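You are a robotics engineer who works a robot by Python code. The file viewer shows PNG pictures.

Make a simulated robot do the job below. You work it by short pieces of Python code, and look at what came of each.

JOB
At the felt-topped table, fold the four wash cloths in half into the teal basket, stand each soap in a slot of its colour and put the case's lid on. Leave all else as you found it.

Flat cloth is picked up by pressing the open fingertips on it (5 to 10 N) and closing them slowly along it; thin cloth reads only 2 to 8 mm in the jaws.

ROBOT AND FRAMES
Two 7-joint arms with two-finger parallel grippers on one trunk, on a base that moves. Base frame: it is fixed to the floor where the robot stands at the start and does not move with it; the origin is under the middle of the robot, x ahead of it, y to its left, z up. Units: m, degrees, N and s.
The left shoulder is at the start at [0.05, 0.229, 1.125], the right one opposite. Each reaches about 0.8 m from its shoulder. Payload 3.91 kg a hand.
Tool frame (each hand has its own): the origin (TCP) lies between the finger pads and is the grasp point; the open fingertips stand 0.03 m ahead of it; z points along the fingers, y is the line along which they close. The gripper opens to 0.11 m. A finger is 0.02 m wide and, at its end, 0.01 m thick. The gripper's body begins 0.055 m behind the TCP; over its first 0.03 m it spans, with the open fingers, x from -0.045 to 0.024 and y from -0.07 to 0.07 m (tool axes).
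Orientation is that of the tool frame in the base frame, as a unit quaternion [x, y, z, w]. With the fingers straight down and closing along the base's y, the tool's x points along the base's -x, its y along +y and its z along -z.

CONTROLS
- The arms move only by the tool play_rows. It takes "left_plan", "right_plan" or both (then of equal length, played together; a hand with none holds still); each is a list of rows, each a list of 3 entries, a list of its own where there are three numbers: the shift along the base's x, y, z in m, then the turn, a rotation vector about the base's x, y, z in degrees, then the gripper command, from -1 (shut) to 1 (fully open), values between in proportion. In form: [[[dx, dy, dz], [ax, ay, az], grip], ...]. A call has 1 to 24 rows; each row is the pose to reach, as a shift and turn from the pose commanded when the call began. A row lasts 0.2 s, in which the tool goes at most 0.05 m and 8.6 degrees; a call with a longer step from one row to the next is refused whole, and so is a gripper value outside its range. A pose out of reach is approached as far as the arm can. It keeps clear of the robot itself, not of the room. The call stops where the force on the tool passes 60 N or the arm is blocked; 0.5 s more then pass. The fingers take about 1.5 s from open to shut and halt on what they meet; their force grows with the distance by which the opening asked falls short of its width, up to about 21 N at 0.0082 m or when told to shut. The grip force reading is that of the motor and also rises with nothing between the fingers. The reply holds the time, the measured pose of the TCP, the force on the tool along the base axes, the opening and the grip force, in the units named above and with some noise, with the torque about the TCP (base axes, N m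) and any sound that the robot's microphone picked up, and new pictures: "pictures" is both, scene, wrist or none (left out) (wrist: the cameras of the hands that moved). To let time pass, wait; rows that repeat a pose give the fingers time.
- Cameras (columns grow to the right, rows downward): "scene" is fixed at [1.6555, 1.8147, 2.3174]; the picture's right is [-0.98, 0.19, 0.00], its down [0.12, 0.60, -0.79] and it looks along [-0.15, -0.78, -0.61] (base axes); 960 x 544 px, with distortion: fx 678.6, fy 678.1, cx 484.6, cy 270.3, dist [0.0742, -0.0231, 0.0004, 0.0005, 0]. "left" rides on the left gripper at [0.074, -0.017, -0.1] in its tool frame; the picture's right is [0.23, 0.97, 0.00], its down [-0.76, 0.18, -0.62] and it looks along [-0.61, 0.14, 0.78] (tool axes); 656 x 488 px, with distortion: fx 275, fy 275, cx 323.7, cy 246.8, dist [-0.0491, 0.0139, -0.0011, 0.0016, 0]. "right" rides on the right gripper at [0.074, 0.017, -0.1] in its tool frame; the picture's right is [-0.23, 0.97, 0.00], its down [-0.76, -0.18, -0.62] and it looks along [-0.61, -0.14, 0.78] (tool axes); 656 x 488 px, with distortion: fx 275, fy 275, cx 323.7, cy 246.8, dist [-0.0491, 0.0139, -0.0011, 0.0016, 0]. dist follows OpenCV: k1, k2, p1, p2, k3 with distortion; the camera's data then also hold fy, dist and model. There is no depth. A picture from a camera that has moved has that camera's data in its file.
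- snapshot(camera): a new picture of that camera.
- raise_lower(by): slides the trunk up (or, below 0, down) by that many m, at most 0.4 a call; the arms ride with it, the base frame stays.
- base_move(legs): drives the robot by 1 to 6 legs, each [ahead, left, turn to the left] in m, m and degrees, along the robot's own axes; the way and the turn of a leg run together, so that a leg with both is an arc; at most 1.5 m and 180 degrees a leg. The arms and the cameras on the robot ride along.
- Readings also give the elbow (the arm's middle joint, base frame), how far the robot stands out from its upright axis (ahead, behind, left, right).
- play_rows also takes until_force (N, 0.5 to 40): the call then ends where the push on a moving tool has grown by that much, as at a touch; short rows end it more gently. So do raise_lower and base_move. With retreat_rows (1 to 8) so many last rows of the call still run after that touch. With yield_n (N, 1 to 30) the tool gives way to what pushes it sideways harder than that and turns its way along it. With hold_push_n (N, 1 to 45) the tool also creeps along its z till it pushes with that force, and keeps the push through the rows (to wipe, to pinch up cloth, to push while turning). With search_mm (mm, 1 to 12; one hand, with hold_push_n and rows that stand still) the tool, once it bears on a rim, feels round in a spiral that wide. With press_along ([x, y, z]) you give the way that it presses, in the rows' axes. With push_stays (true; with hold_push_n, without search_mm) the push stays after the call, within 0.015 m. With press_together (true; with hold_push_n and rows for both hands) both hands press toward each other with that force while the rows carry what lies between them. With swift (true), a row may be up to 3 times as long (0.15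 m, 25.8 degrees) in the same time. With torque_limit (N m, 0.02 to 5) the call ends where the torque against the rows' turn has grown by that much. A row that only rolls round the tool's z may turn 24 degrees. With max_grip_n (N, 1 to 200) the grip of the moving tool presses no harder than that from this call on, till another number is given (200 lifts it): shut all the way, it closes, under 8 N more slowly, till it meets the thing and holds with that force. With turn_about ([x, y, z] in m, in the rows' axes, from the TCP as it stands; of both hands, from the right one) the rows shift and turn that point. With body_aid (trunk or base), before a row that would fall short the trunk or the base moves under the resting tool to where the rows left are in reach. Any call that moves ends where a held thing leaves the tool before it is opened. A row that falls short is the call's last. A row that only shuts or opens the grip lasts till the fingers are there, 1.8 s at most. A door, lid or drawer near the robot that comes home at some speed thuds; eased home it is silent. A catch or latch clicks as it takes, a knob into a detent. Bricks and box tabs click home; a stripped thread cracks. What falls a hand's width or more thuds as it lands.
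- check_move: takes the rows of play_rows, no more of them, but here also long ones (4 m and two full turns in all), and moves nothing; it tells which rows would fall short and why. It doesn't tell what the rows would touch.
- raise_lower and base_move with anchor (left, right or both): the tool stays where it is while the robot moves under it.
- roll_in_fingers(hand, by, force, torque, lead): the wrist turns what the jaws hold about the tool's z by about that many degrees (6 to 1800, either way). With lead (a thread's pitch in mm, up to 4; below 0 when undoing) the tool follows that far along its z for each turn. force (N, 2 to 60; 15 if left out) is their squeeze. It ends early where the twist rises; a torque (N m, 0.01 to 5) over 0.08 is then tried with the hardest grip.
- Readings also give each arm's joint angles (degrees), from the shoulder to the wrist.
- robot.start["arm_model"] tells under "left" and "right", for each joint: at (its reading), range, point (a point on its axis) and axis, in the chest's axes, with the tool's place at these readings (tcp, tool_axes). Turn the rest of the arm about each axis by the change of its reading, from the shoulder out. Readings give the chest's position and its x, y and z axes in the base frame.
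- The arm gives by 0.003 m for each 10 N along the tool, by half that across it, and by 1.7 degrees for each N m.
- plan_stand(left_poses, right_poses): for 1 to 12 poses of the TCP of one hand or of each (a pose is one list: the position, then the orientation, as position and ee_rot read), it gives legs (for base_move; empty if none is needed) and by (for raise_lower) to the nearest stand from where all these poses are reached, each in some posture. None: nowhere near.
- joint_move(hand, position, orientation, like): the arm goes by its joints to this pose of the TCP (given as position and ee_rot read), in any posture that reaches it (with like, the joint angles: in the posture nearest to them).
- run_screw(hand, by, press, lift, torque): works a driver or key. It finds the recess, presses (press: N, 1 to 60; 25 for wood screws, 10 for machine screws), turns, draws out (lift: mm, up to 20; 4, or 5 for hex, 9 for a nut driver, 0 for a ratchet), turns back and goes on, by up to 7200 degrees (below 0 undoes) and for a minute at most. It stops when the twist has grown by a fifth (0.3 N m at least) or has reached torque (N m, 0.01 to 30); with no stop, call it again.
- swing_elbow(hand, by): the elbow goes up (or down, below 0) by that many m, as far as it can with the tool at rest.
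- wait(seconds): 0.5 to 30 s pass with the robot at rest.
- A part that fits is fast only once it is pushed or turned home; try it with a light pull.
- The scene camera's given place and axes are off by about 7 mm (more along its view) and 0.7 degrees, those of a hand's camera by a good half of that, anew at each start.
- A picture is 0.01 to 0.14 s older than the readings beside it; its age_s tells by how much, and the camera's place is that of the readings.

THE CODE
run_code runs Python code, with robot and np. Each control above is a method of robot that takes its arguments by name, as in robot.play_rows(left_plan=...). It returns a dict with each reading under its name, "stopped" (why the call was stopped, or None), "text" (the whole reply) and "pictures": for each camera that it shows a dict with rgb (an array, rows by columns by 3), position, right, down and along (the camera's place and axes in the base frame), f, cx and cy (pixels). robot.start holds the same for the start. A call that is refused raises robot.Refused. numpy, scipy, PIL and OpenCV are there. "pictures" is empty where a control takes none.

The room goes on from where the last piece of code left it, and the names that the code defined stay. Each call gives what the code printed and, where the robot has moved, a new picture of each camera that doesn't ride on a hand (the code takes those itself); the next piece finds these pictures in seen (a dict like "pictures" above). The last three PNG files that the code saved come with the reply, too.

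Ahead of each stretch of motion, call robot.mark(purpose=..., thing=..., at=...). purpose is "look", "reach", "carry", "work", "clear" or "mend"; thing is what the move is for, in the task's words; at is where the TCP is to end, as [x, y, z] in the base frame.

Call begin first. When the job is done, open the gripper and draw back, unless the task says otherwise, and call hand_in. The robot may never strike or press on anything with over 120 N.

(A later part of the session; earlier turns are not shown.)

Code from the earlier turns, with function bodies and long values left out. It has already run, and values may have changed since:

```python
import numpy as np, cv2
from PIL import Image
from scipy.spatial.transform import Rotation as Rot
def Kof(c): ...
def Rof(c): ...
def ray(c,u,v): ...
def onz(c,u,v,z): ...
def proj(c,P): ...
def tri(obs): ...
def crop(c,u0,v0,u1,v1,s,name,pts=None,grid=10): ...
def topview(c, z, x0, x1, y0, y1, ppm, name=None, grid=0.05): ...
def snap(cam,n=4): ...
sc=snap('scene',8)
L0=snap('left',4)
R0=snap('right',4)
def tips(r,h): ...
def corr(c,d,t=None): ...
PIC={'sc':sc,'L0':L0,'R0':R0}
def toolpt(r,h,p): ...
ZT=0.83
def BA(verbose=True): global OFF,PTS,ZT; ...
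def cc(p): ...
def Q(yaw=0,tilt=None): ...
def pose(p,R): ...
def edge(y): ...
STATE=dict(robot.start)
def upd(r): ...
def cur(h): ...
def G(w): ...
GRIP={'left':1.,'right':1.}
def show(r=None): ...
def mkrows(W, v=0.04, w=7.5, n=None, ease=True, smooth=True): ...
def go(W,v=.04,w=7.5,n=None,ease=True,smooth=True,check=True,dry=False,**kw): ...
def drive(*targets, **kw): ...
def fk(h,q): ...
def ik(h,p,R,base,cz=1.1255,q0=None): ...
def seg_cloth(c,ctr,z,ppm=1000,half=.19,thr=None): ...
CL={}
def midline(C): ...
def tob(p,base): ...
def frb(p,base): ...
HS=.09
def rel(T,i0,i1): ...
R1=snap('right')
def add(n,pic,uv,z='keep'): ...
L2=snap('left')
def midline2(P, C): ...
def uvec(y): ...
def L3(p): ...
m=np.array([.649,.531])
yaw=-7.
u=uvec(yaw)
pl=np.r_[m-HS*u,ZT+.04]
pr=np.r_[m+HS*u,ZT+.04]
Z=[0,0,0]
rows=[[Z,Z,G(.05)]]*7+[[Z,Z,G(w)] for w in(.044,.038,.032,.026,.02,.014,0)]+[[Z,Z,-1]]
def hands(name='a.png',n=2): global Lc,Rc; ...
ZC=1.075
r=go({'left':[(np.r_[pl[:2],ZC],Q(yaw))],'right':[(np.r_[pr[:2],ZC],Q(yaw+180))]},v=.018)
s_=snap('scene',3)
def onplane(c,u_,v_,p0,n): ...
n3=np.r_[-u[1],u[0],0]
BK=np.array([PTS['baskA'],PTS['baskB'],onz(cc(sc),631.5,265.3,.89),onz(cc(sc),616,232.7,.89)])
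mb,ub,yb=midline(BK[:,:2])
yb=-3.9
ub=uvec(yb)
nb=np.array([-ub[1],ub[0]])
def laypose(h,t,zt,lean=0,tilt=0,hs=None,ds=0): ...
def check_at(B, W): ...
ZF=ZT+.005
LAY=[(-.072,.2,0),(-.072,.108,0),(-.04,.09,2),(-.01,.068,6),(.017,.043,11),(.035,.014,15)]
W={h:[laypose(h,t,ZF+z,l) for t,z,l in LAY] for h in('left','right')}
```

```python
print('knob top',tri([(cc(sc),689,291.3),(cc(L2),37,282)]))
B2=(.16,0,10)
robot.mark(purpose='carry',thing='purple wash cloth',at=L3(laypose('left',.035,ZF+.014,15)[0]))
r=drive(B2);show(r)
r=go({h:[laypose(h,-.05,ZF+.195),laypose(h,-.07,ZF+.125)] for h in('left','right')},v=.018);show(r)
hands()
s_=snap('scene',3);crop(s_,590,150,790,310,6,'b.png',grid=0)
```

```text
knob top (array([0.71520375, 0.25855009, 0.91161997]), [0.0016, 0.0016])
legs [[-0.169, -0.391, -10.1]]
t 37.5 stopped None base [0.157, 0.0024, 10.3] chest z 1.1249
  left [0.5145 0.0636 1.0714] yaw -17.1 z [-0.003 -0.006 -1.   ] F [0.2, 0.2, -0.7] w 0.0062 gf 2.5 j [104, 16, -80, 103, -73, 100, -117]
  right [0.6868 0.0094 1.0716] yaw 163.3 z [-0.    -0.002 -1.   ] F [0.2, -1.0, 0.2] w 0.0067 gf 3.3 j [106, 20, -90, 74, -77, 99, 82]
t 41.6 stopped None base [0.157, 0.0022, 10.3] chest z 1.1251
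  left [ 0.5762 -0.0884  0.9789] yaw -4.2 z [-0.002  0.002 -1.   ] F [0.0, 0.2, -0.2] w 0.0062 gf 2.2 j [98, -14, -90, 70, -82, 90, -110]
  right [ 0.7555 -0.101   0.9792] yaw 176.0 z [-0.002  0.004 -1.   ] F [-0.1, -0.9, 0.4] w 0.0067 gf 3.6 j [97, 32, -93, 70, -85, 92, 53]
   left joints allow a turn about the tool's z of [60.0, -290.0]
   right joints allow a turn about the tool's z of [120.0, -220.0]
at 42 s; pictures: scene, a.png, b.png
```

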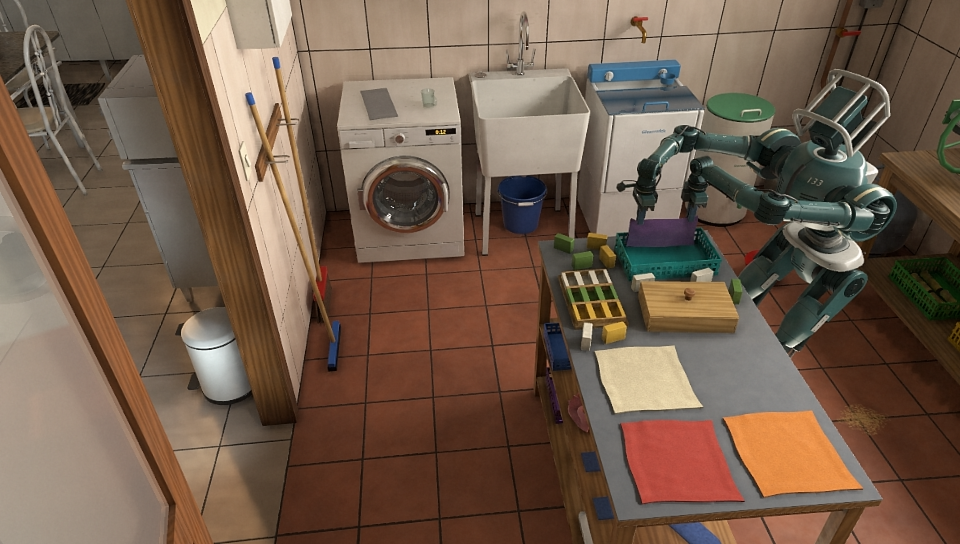

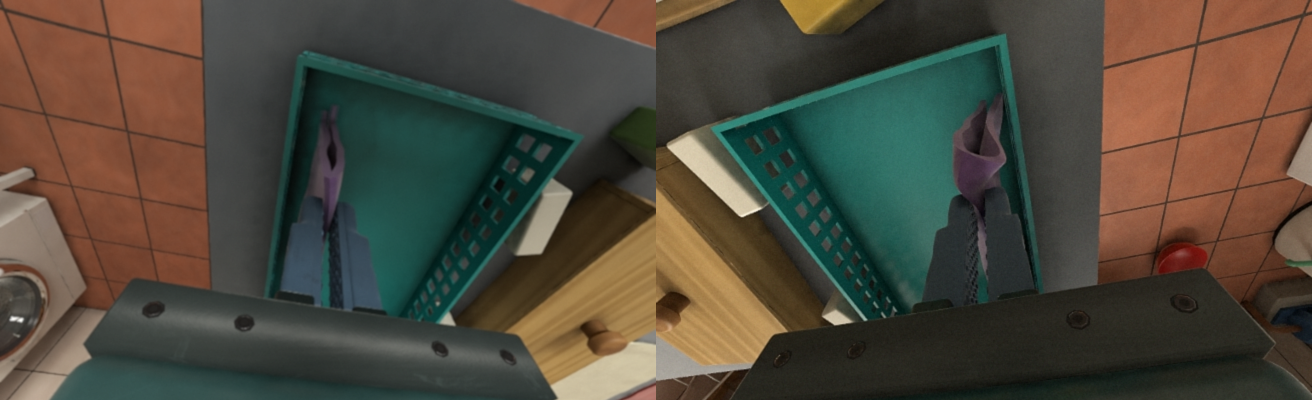

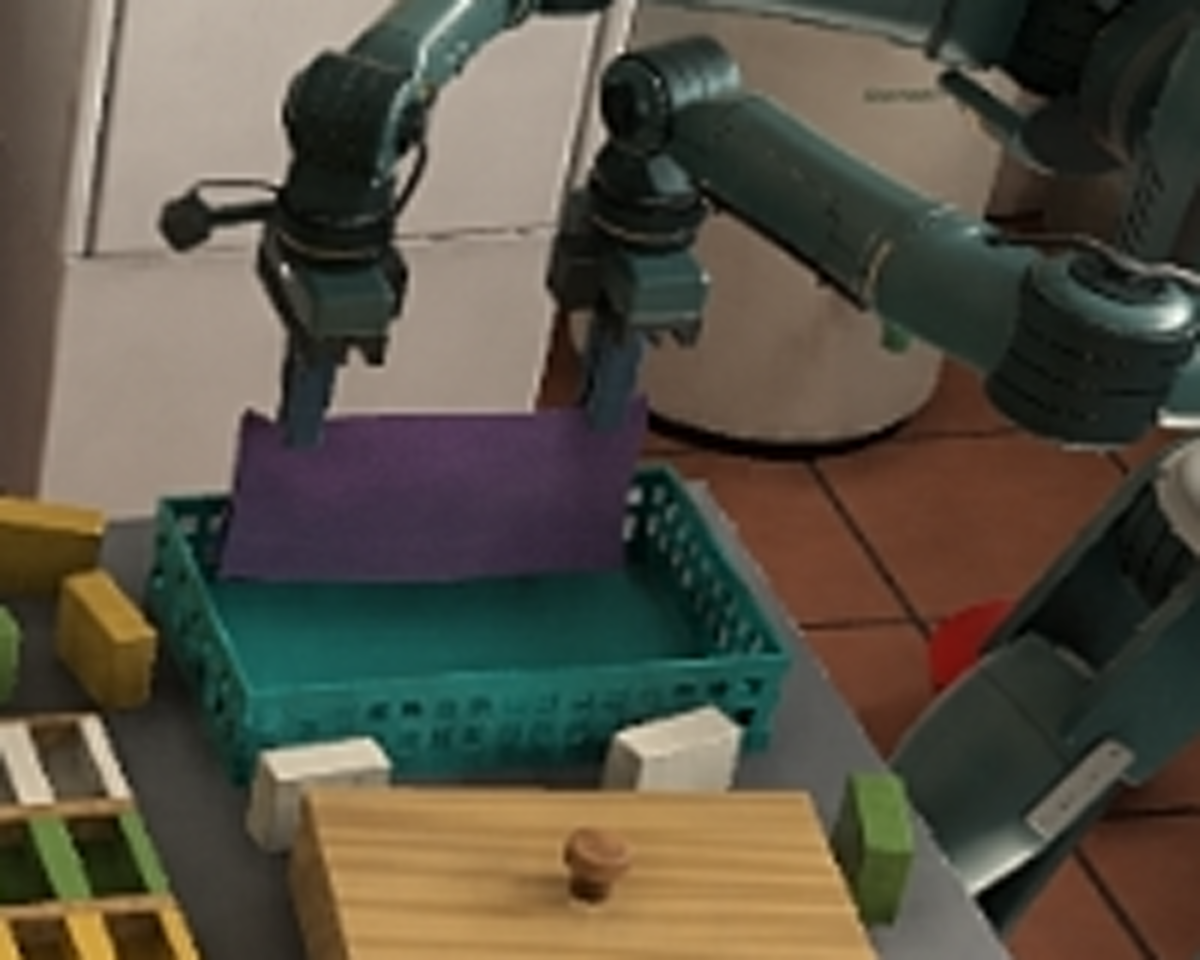

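```python
PIC['L3']=Lc;PIC['R3']=Rc
LAY=[(-.064,.106,0),(-.038,.09,2),(-.008,.068,6),(.019,.043,11),(.04,.014,15)]
r=go({h:[laypose(h,t,ZF+z,l) for t,z,l in LAY] for h in('left','right')},v=.012,w=3);show(r)
hands()
s_=snap('scene',3);crop(s_,590,170,790,310,6,'b.png',grid=0)
```

```text
t 45.7 stopped None base [0.157, 0.0022, 10.3] chest z 1.1251
  left [0.5843 0.0298 0.8673] yaw -3.6 z [-0.02  -0.257 -0.966] F [0.3, 0.1, 0.6] w 0.0062 gf 2.8 j [83, 15, -94, 92, -90, 71, -118]
  right [0.7641 0.0179 0.8668] yaw 175.9 z [-0.011 -0.258 -0.966] F [-0.4, -0.7, 0.2] w 0.0069 gf 4.1 j [86, -2, -102, 35, -93, 92, 51]
   left joints allow a turn about the tool's z of [50.0, -290.0]
   right joints allow a turn about the tool's z of [120.0, -220.0]
at 46 s; pictures: scene, a.png, b.png
```

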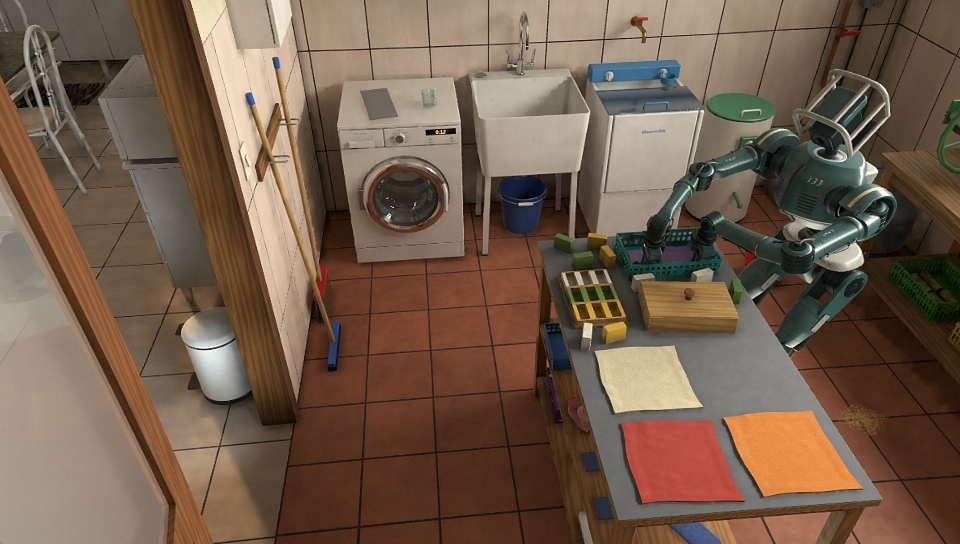

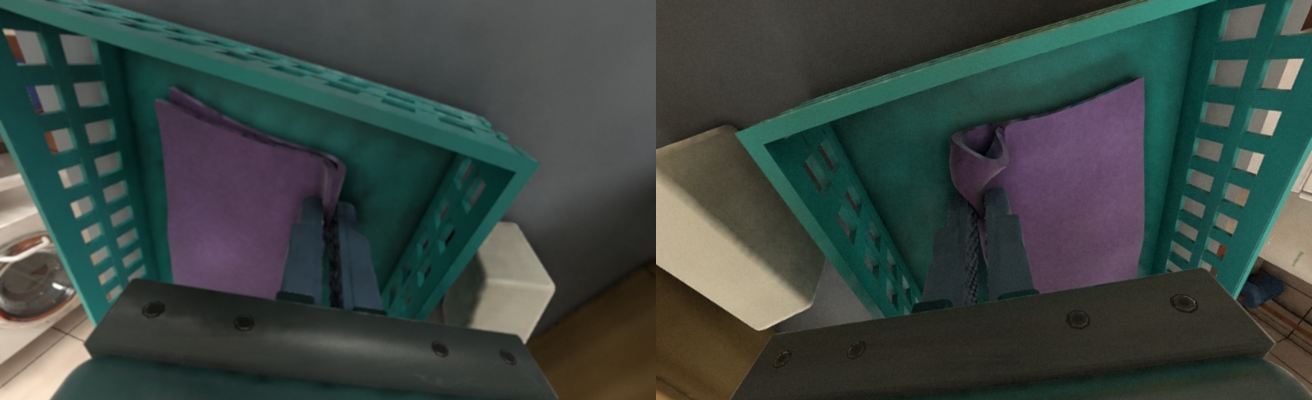

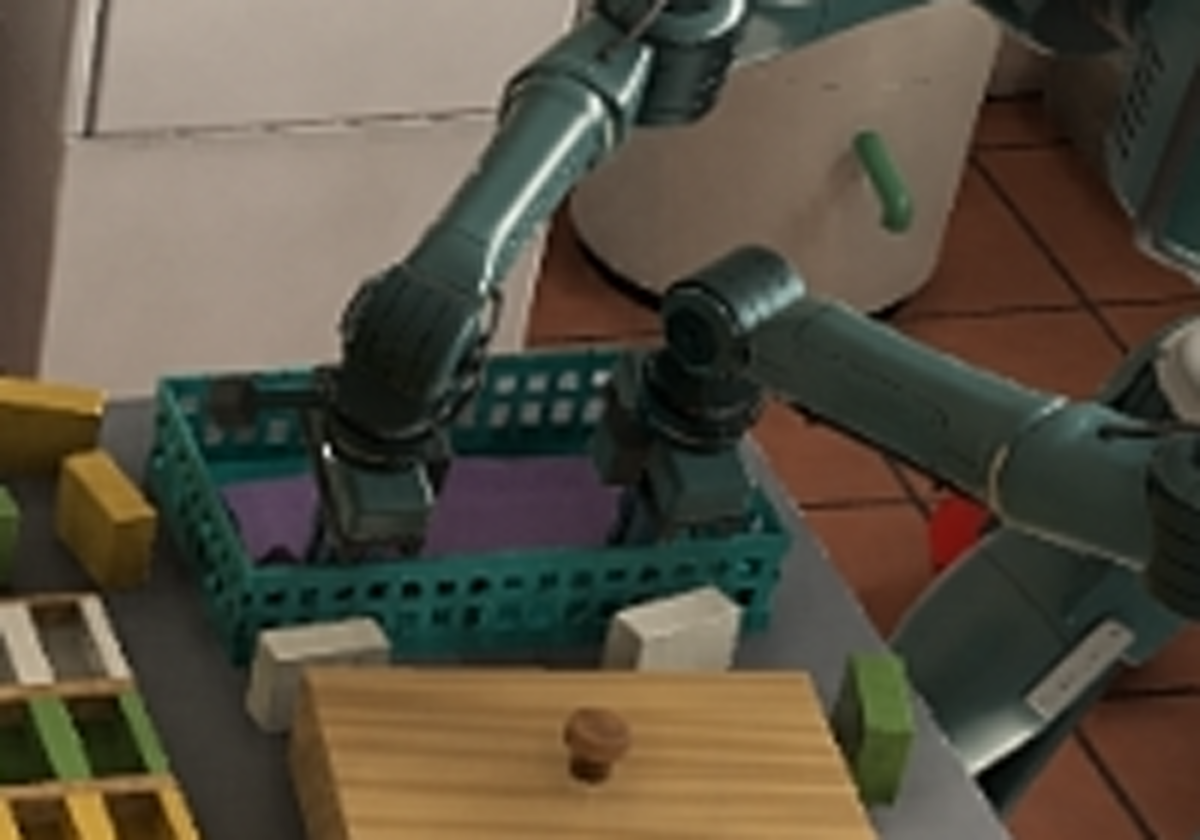

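```python
robot.mark(purpose='clear',thing='purple wash cloth',at=L3(laypose('left',.03,.97)[0]))
def grip(hs,w,**kw):
    r=upd(robot.play_rows(**{h+'_plan':[[Z,Z,G(w)]] for h in hs},**kw))
    for h in hs: GRIP[h]=G(w)
    return r
r=grip(['left','right'],.026);show(r)
r=go({h:[laypose(h,.048,ZF+.04,10)+(G(.026),),laypose(h,.045,ZF+.08,3)+(G(.03),),laypose(h,.04,.97,0)+(G(.05),)] for h in('left','right')},v=.02,w=4);show(r)
hands()
s_=snap('scene',3);crop(s_,590,170,790,310,6,'b.png',grid=0)
```

```text
t 46.4 stopped None base [0.157, 0.0022, 10.3] chest z 1.1251
  left [0.5842 0.0298 0.8671] yaw -3.6 z [-0.02  -0.257 -0.966] F [0.2, 0.2, 0.4] w 0.0262 gf 0.1 j [83, 15, -94, 92, -90, 71, -118]
  right [0.7643 0.018  0.8666] yaw 176.1 z [-0.019 -0.257 -0.966] F [0.1, -0.9, 0.0] w 0.0258 gf 0.1 j [86, -2, -102, 34, -92, 92, 50]
   left_mean force [0.27, 0.17, 0.31]
   right_mean force [-0.08, -1.14, 0.2]
   left joints allow a turn about the tool's z of [50.0, -290.0]
   right joints allow a turn about the tool's z of [120.0, -220.0]
t 48.8 stopped None base [0.157, 0.0022, 10.3] chest z 1.1224
  left [0.5831 0.0222 1.0001] yaw -3.8 z [ 0.004 -0.008 -1.   ] F [-0.4, 0.1, -0.2] w 0.0504 gf 0.0 j [101, 6, -90, 87, -80, 91, -113]
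  right [0.7631 0.0099 1.    ] yaw 176.3 z [ 0.004 -0.008 -1.   ] F [0.0, -1.1, 0.3] w 0.0511 gf 0.1 j [98, 12, -91, 52, -85, 95, 54]
   left joints allow a turn about the tool's z of [60.0, -320.0]
   right joints allow a turn about the tool's z of [120.0, -220.0]
at 49 s; pictures: scene, a.png, b.png
```

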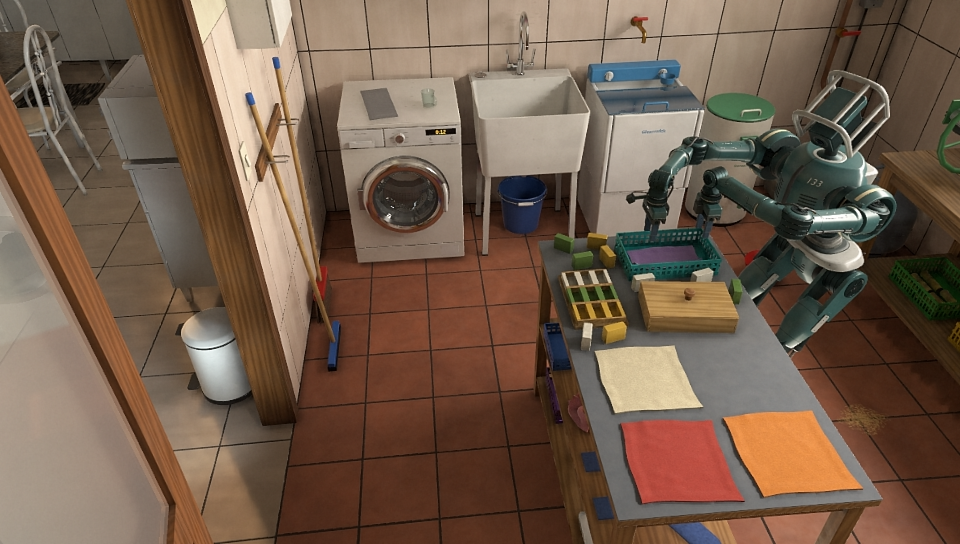

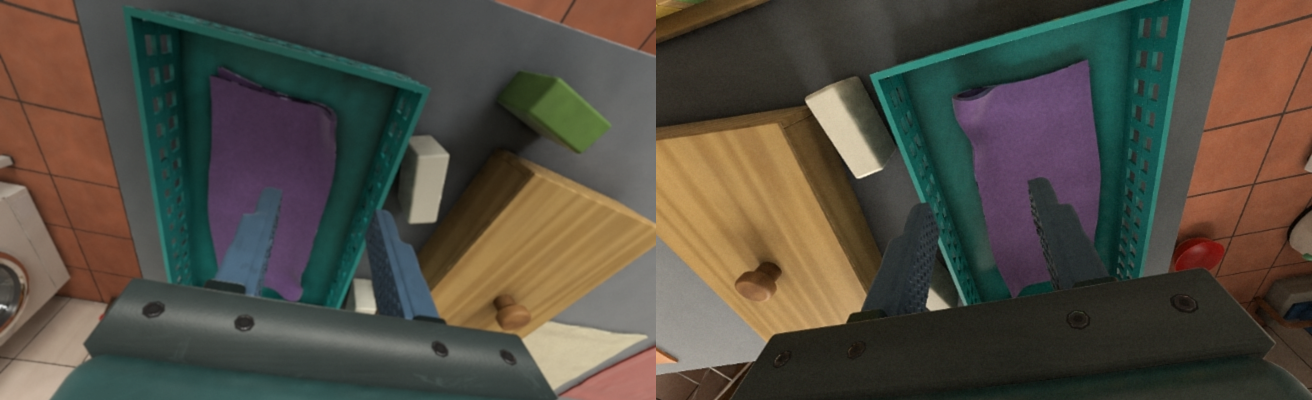

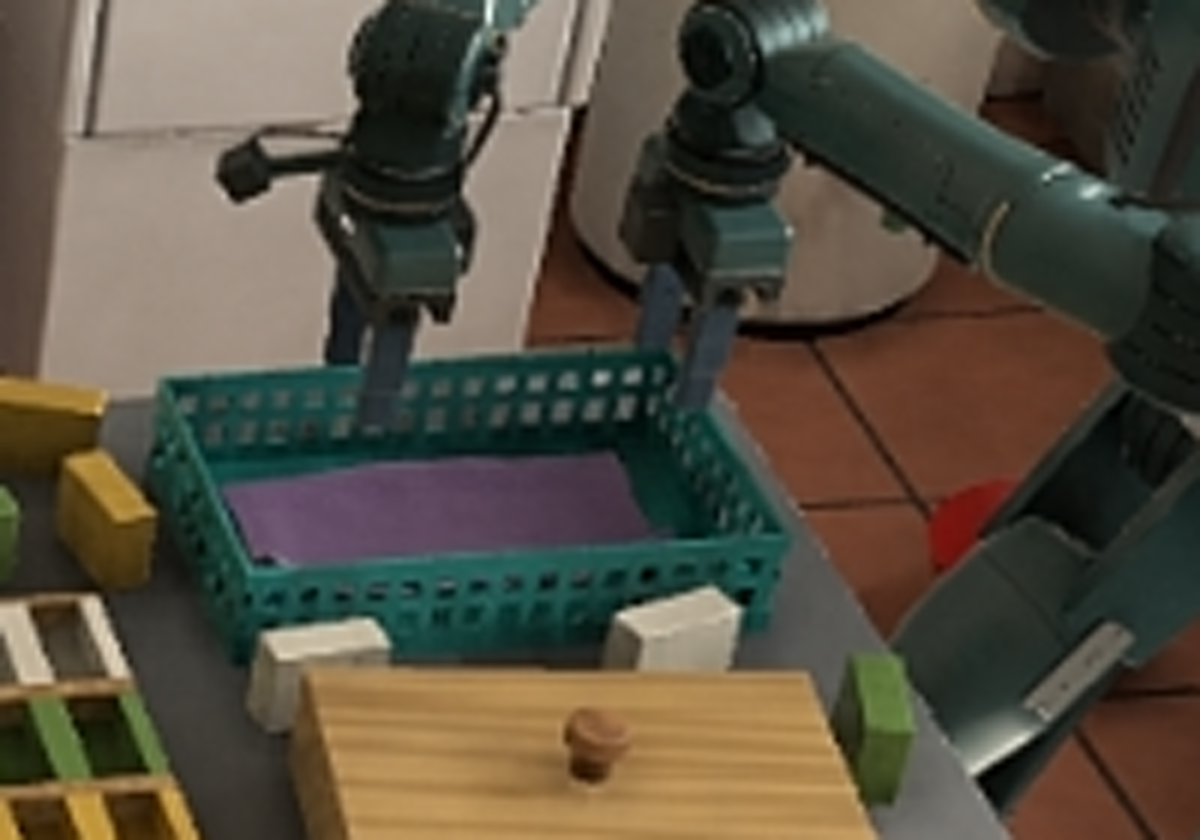

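```python
L4=snap('left');R4=snap('right');PIC['L4']=L4;PIC['R4']=R4
def tv2(cs,z,x0,x1,y0,y1,ppm,name='a.png',grid=.05):
    out=[]
    for c in cs: topview(cc(c),z,x0,x1,y0,y1,ppm,'_t.png',grid=grid);out.append(np.array(Image.open('_t.png')))
    import os;os.remove('_t.png');Image.fromarray(np.hstack(out)).save(name)
tv2([L4,R4],ZF+.008,.49,.86,-.14,.11,2400)
for nm,ctr in dict(orange=(.675,.825),cream=(.945,.52),red=(.97,.81)).items():
    P,C,A=seg_cloth(cc(sc),ctr,ZT+.003);CL[nm]=(P,C);print(nm,midline(C),midline2(P,C))
def pinchposes(m,yaw,zt,tl=0,tr=0,hs=HS,ds=0):
    u=uvec(yaw);n=np.r_[-u[1],u[0],0];out={}
    for h,s,t,y in(('left',-1,tl,0),('right',1,tr,180)):
        R=Rot.from_rotvec(-t*n,degrees=True)*Q(yaw+y)
        out[h]=(np.r_[m+u*(s*hs+ds),zt]-R.apply([0,0,.03]),R)
    return out
m,u,yaw=midline(CL['orange'][1])
for B in[(.2,.7,10),(.22,.68,10),(.24,.66,10)]:
    print(B,check_at(B,{h:[pinchposes(m,yaw,z)[h] for z in(ZT,1.045)] for h in('left','right')}))
```

```text
orange (array([0.6685 , 0.82225]), array([ 0.99803682, -0.06262984]), np.float64(-3.5907756549720813)) (array([-0.0155, -0.0025]), np.float64(0.2494))
cream (array([0.943, 0.513]), array([ 0.99762072, -0.06894127]), np.float64(-3.9531795017972446)) (array([-0.0249, -0.003 ]), np.float64(0.251))
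red (array([0.96375, 0.802  ]), array([ 0.99161167, -0.12925284]), np.float64(-7.4264192224247285)) (array([-0.0179, -0.0025]), np.float64(0.2491))
(0.2, 0.7, 10) every row is in reach
(0.22, 0.68, 10) every row is in reach
(0.24, 0.66, 10) every row is in reach
at 49 s; pictures: scene, a.png
```

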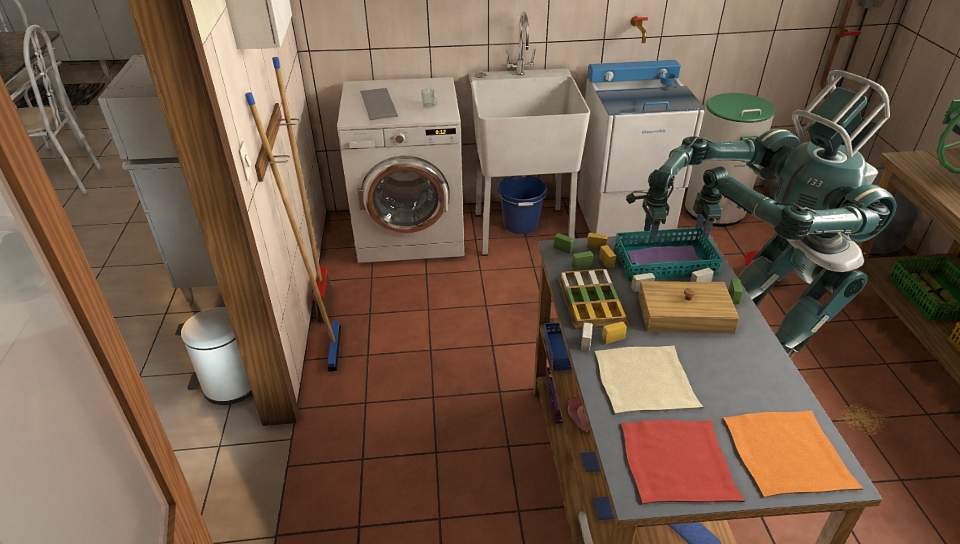

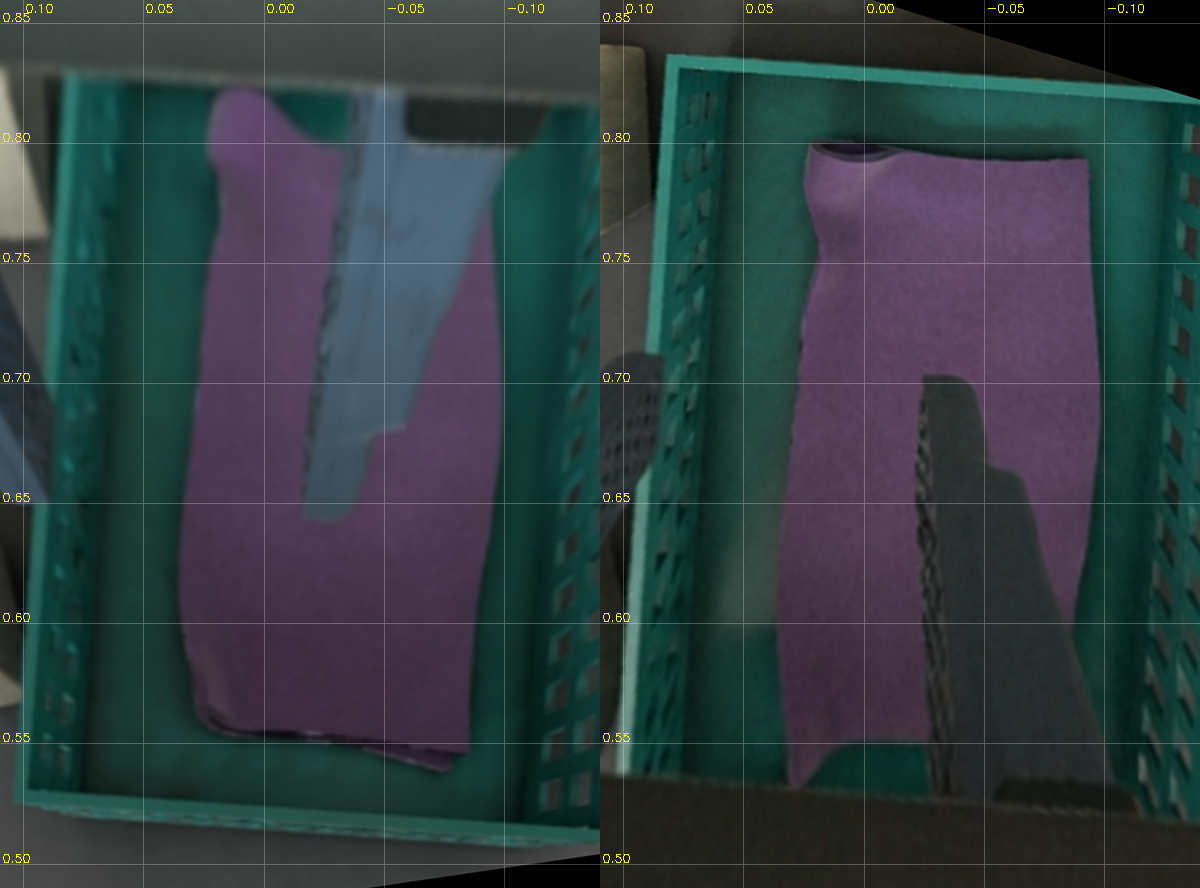

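```python
m=np.array([.669,.82]);yaw=-4.
robot.mark(purpose='reach',thing='orange wash cloth',at=L3(pinchposes(m,yaw,ZT+.004)['left'][0]))
r=drive((.175,.77,10));show(r)
L5=snap('left');R5=snap('right')
tv2([L5,R5],ZT+.003,.5,.84,.66,.99,1800)
def corners_from(c,C,z,win=.02,ppm=2000):
    out=[]
    ctr=C.mean(0);P,C2,A=seg_cloth(cc(c),ctr,z,ppm=1000);return C2
print(CL['orange'][1].round(4).tolist());print(corners_from(L5,CL['orange'][1],ZT+.003).round(4).tolist());print(corners_from(R5,CL['orange'][1],ZT+.003).round(4).tolist())
```

```text
legs [[0.153, 0.753, -0.3]]
t 55.9 stopped None base [0.1772, 0.7746, 9.5] chest z 1.1222
  left [0.6024 0.7892 1.001 ] yaw -4.2 z [ 0.004 -0.006 -1.   ] F [-0.2, 0.3, 0.1] w 0.0504 gf 0.0 j [101, 6, -90, 87, -80, 91, -113]
  right [0.7821 0.7758 0.9999] yaw 175.9 z [ 0.006 -0.008 -1.   ] F [-0.2, -1.2, 0.4] w 0.0511 gf 0.1 j [98, 12, -91, 52, -85, 95, 54]
[[0.5375, 0.7065], [0.5525, 0.9535], [0.8005, 0.9375], [0.7835, 0.6915]]
[[0.54, 0.7057], [0.554, 0.9557], [0.803, 0.8877], [0.793, 0.7377]]
[[0.543, 0.7417], [0.553, 0.9347], [0.8, 0.9397], [0.786, 0.6907]]
at 56 s; pictures: scene, a.png
```

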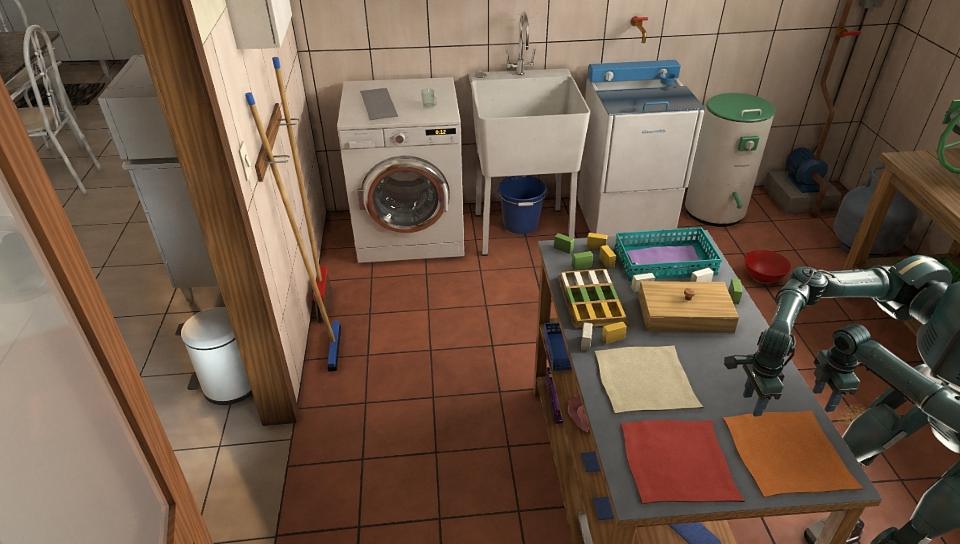

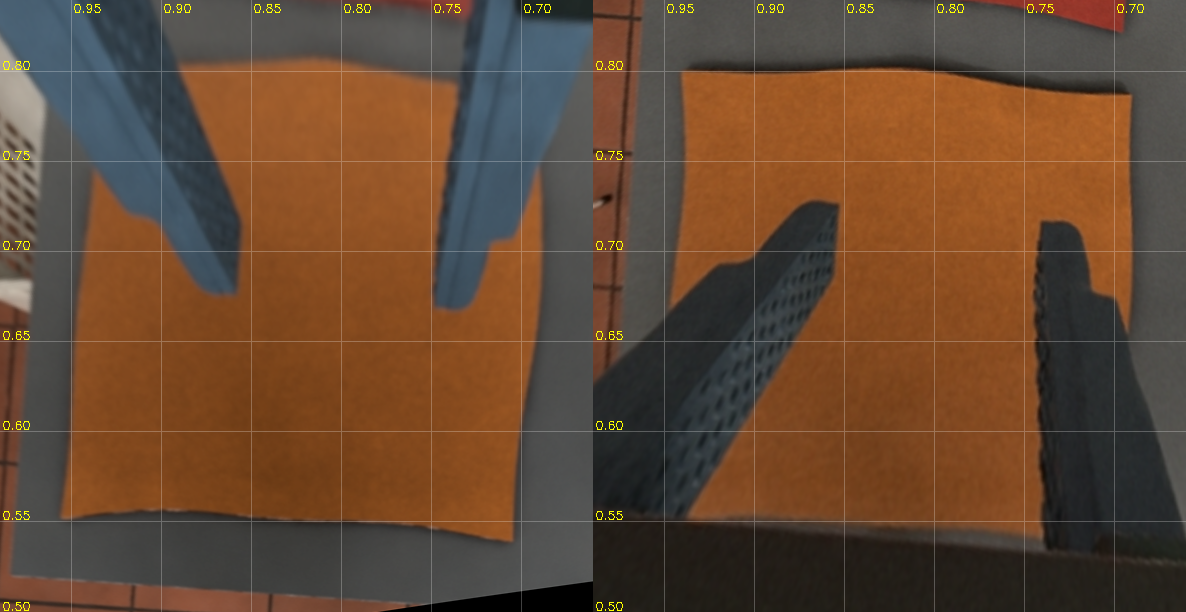

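```python
def pinch(name,m,yaw,tl=0,tr=0,hs=HS,ds=0,extra=0,**kw):
    Pp=pinchposes(m,yaw,ZT+.008+extra,tl,tr,hs,ds);Ph=pinchposes(m,yaw,ZT+.05+extra,tl,tr,hs,ds)
    robot.mark(purpose='reach',thing=name,at=L3(Pp['left'][0]))
    r=go({h:[Ph[h]+(G(.05),),Pp[h]+(G(.05),)] for h in Pp},v=.025,w=6);show(r)
    rows=[[Z,Z,G(.05)]]*5+[[Z,Z,G(w)] for w in(.043,.036,.029,.022,.015,0)]+[[Z,Z,-1]]
    robot.mark(purpose='work',thing=name,at=L3(Pp['left'][0]-[0,0,.005]))
    r=upd(robot.play_rows(left_plan=rows,right_plan=rows,hold_push_n=7,**kw));GRIP.update(left=-1,right=-1);show(r);return r
m=np.array([.670,.8203]);yaw=-3.8
r=pinch('orange wash cloth',m,yaw)
hands('b.png')
if min(r['left_width'],r['right_width'])>.003:
    Pu=pinchposes(m,yaw,1.047)
    robot.mark(purpose='carry',thing='orange wash cloth',at=L3(Pu['left'][0]))
    r=go({h:[Pu[h]] for h in Pu},v=.02);show(r);hands()
```

```text
t 57.8 stopped None base [0.1772, 0.7748, 9.5] chest z 1.1222
  left [0.5802 0.8267 0.8569] yaw -3.8 z [ 0.004 -0.006 -1.   ] F [-0.1, 0.1, -0.3] w 0.0504 gf 0.1 j [88, 13, -101, 97, -94, 78, -109]
  right [0.7592 0.8147 0.8569] yaw 176.3 z [ 0.004  0.002 -1.   ] F [0.3, -0.7, 0.0] w 0.0511 gf 0.1 j [85, 8, -96, 54, -90, 81, 59]
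   left joints allow a turn about the tool's z of [60.0, -280.0]
   right joints allow a turn about the tool's z of [110.0, -230.0]
t 66.2 stopped None base [0.1772, 0.7748, 9.5] chest z 1.1224
  left [0.5806 0.8264 0.8536] yaw -3.6 z [ 0.004 -0.    -1.   ] F [-0.6, 1.3, 7.5] w 0.0074 gf 4.7 j [87, 12, -101, 96, -94, 78, -109]
  right [0.7593 0.8153 0.853 ] yaw 176.3 z [ 0.006  0.002 -1.   ] F [0.7, -0.6, 7.2] w 0.008 gf 4.3 j [84, 8, -96, 53, -91, 81, 59]
   left_mean force [-0.25, 0.85, 6.75]
   right_mean force [0.3, -0.79, 6.68]
   left joints allow a turn about the tool's z of [60.0, -280.0]
   right joints allow a turn about the tool's z of [110.0, -230.0]
t 69.2 stopped None base [0.1772, 0.7748, 9.5] chest z 1.1224
  left [0.58   0.8269 1.0741] yaw -4.1 z [-0.008 -0.002 -1.   ] F [0.3, 0.5, 0.0] w 0.0064 gf 2.6 j [106, 12, -84, 92, -73, 99, -112]
  right [0.7597 0.8136 1.0739] yaw 176.3 z [-0.004 -0.002 -1.   ] F [0.0, -1.1, 0.4] w 0.0046 gf 20.6 j [104, 6, -88, 47, -82, 102, 56]
   left joints allow a turn about the tool's z of [60.0, -330.0]
   right joints allow a turn about the tool's z of [120.0, -220.0]
at 70 s; pictures: scene, b.png, a.png
```

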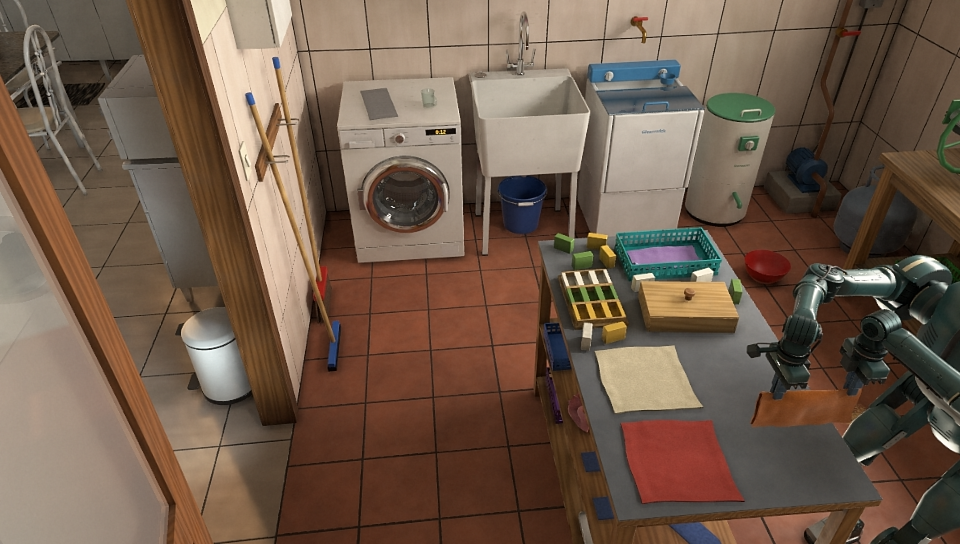

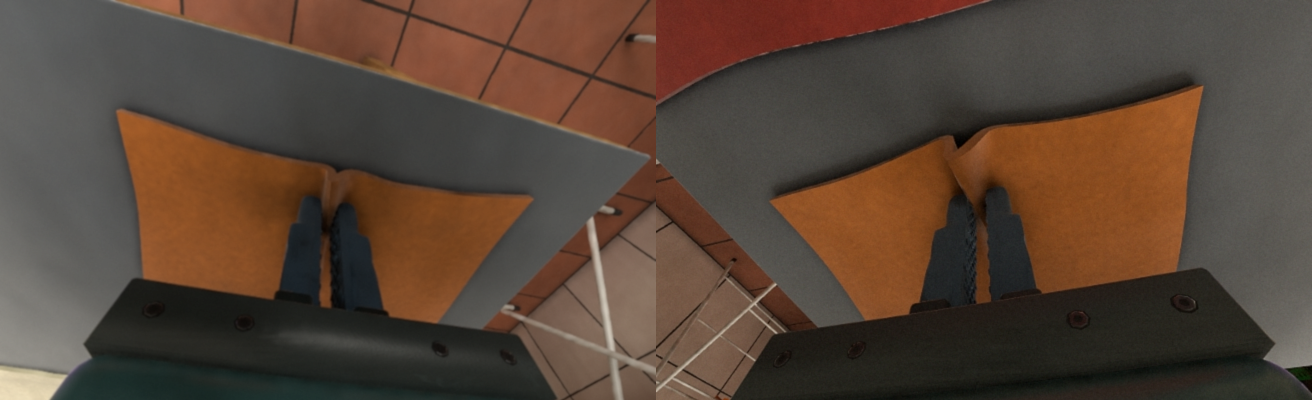

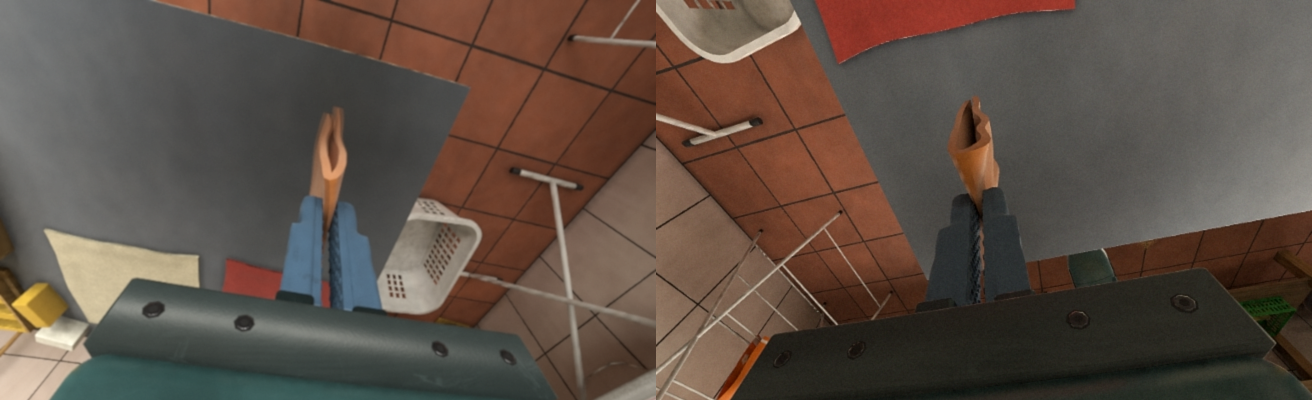

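```python
robot.mark(purpose='carry',thing='orange wash cloth',at=L3(laypose('left',.043,ZF+.024,15)[0]))
r=drive(B2);show(r)
def lay(dz,dt=0.,tl=0,tr=0,hs=None,ds=0,pre=True,lean=1.):
    LAY=([(-.05,.195-dz,0)] if pre else [])+[(-.068,.128,0),(-.064,.106,0),(-.038,.09,2),(-.008,.068,6),(.019,.043,11),(.04,.016,15)]
    W={h:[laypose(h,t+dt,ZF+dz+z,l*lean,tl if h=='left' else tr,hs,ds) for t,z,l in LAY] for h in('left','right')}
    k=2 if pre else 1
    r=go({h:W[h][:k] for h in W},v=.02,w=5)
    if r['stopped']: return r
    return go({h:W[h][k:] for h in W},v=.012,w=3)
r=lay(.008,.003);show(r)
hands()
```

```text
legs [[-0.148, -0.761, 0.5]]
t 76.8 stopped None base [0.1647, -0.0063, 10.3] chest z 1.1224
  left [0.5664 0.0538 1.0736] yaw -3.6 z [-0.006 -0.002 -1.   ] F [-0.1, -0.1, -0.4] w 0.0064 gf 2.8 j [106, 12, -84, 92, -73, 99, -112]
  right [0.7462 0.0423 1.0733] yaw 176.8 z [-0.004 -0.002 -1.   ] F [0.0, -1.0, 0.1] w 0.0046 gf 20.9 j [104, 6, -88, 47, -82, 102, 56]
t 83.6 stopped None base [0.1648, -0.0063, 10.3] chest z 1.1224
  left [0.5843 0.0332 0.8772] yaw -3.8 z [-0.022 -0.253 -0.967] F [0.2, 0.2, 0.2] w 0.0062 gf 2.3 j [85, 16, -94, 94, -88, 71, -118]
  right [0.7643 0.0214 0.8782] yaw 175.9 z [-0.017 -0.257 -0.966] F [-0.3, -1.2, 0.4] w 0.0046 gf 20.6 j [87, -2, -99, 36, -94, 94, 52]
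   left joints allow a turn about the tool's z of [50.0, -290.0]
   right joints allow a turn about the tool's z of [120.0, -220.0]
at 84 s; pictures: scene, a.png
```

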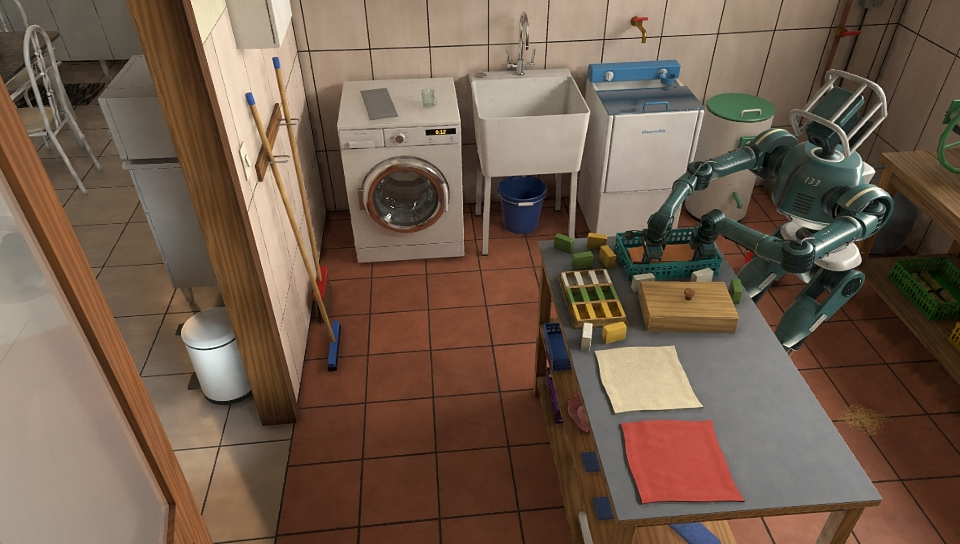

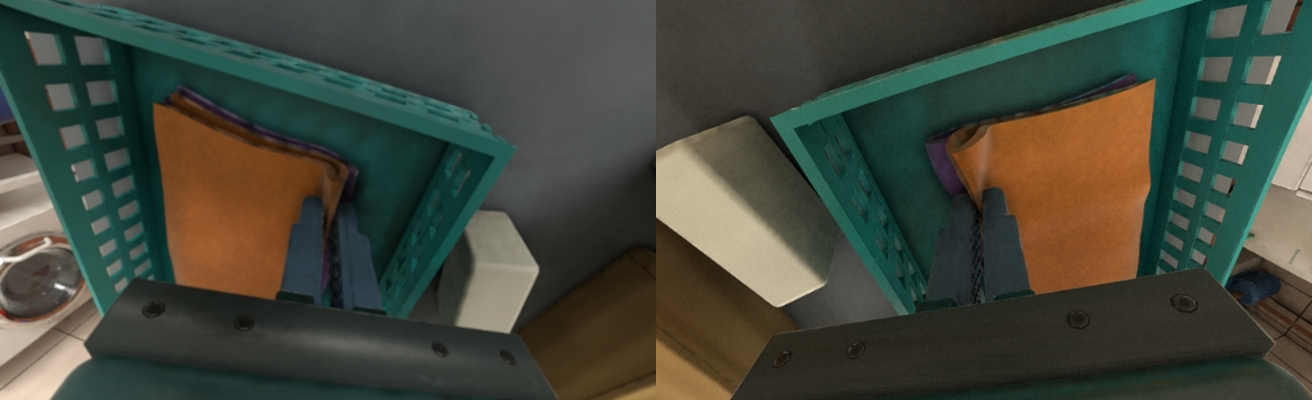

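```python
c=cc(L0)
for z in(.1,.15,.2,.25,.3): print(z,[onz(c,*uv,z).round(3).tolist() for uv in[(403,152),(388,192),(113,115),(104,62),(402,135)]])
crop(L0,0,20,560,260,2.4,'a.png',grid=20)
s5=snap('scene',5)
# body profile: points on the robot's sagittal plane
b=STATE['robot x, y, heading']
pts=[frb([x,0,z],b) for x in(0.1,.15) for z in(.75,.82,.9,1.0)]
crop(s5,730,140,900,360,5,'b.png',pts=proj(cc(s5),pts))
def latposes(m,yaw,zt,hs=HS,tl=0,tr=0):
    # fold line across the robot; yaw = the cloth's yaw
    u=uvec(yaw);n=np.array([-u[1],u[0]]);out={}
    for h,s,t in(('left',1,tl),('right',-1,tr)):
        R=Rot.from_rotvec(np.r_[u,0]*(-s*t),degrees=True)*Q(yaw+90)
        out[h]=(np.r_[m+n*s*hs,zt]-R.apply([0,0,.03]),R)
    return out
for nm,Bs in(('cream',[(.32,.51,-4),(.33,.51,-4),(.34,.51,-4),(.35,.51,-4)]),('red',[(.34,.68,4),(.35,.68,4),(.36,.68,4),(.37,.68,4),(.36,.69,2)])):
    m,u,yaw=midline(CL[nm][1])
    for B in Bs:
        P_=latposes(m,yaw,ZT+.004)
        print(nm,B,ik('left',*P_['left'],B,1.1224,q0=[85,10,-95,50,-90,80,-60]),ik('right',*P_['right'],B,1.1224,q0=[85,10,-95,50,-90,80,110]))
```

```text
0.1 [[0.579, 0.939, 0.1], [0.754, 0.943, 0.1], [0.674, -0.146, 0.1], [0.506, -0.137, 0.1], [0.519, 0.91, 0.1]]
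0.15 [[0.565, 0.921, 0.15], [0.732, 0.925, 0.15], [0.656, -0.113, 0.15], [0.495, -0.104, 0.15], [0.508, 0.894, 0.15]]
0.2 [[0.551, 0.903, 0.2], [0.71, 0.907, 0.2], [0.637, -0.08, 0.2], [0.485, -0.071, 0.2], [0.497, 0.877, 0.2]]
0.25 [[0.537, 0.885, 0.25], [0.688, 0.889, 0.25], [0.619, -0.047, 0.25], [0.474, -0.039, 0.25], [0.486, 0.86, 0.25]]
0.3 [[0.523, 0.867, 0.3], [0.665, 0.87, 0.3], [0.6, -0.014, 0.3], [0.464, -0.006, 0.3], [0.474, 0.844, 0.3]]
cream (0.32, 0.51, -4) (array([ 84.,  11., -95.,  42., -89.,  81., -59.]), 0.0) (array([ 83.,  -7., -95.,  23., -89.,  82., 120.]), 0.0)
cream (0.33, 0.51, -4) (array([ 84.,  14., -96.,  47., -90.,  81., -56.]), 0.0) (array([ 83.,  -2., -95.,  33., -89.,  82., 125.]), 0.0)
cream (0.34, 0.51, -4) (array([ 84.,  16., -96.,  52., -90.,  81., -53.]), 0.0) (array([ 84.,   1., -95.,  40., -90.,  82., 129.]), 0.0)
cream (0.35, 0.51, -4) (array([ 85.,  18., -96.,  57., -90.,  81., -51.]), 0.0) (array([ 84.,   4., -96.,  46., -90.,  81., 132.]), 0.0)
red (0.34, 0.68, 4) (array([ 83.,   4., -94.,  21., -88.,  82., -85.]), 0.0) (array([ 83., -13., -95.,  17., -89.,  82., 131.]), 0.0)
red (0.35, 0.68, 4) (array([ 84.,  10., -94.,  32., -89.,  82., -79.]), 0.0) (array([ 83.,  -7., -95.,  29., -90.,  82., 138.]), 0.0)
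red (0.36, 0.68, 4) (array([ 84.,  13., -95.,  40., -89.,  81., -75.]), 0.0) (array([ 84.,  -4., -96.,  37., -90.,  82., 142.]), 0.0)
red (0.37, 0.68, 4) (array([ 84.,  16., -95.,  46., -89.,  81., -72.]), 0.0) (array([ 84.,  -1., -96.,  43., -90.,  82., 146.]), 0.0)
red (0.36, 0.69, 2) (array([ 84.,  17., -95.,  45., -89.,  81., -72.]), 0.0) (array([ 83.,  -6., -95.,  34., -90.,  82., 140.]), 0.0)
at 84 s; pictures: a.png, b.png
```

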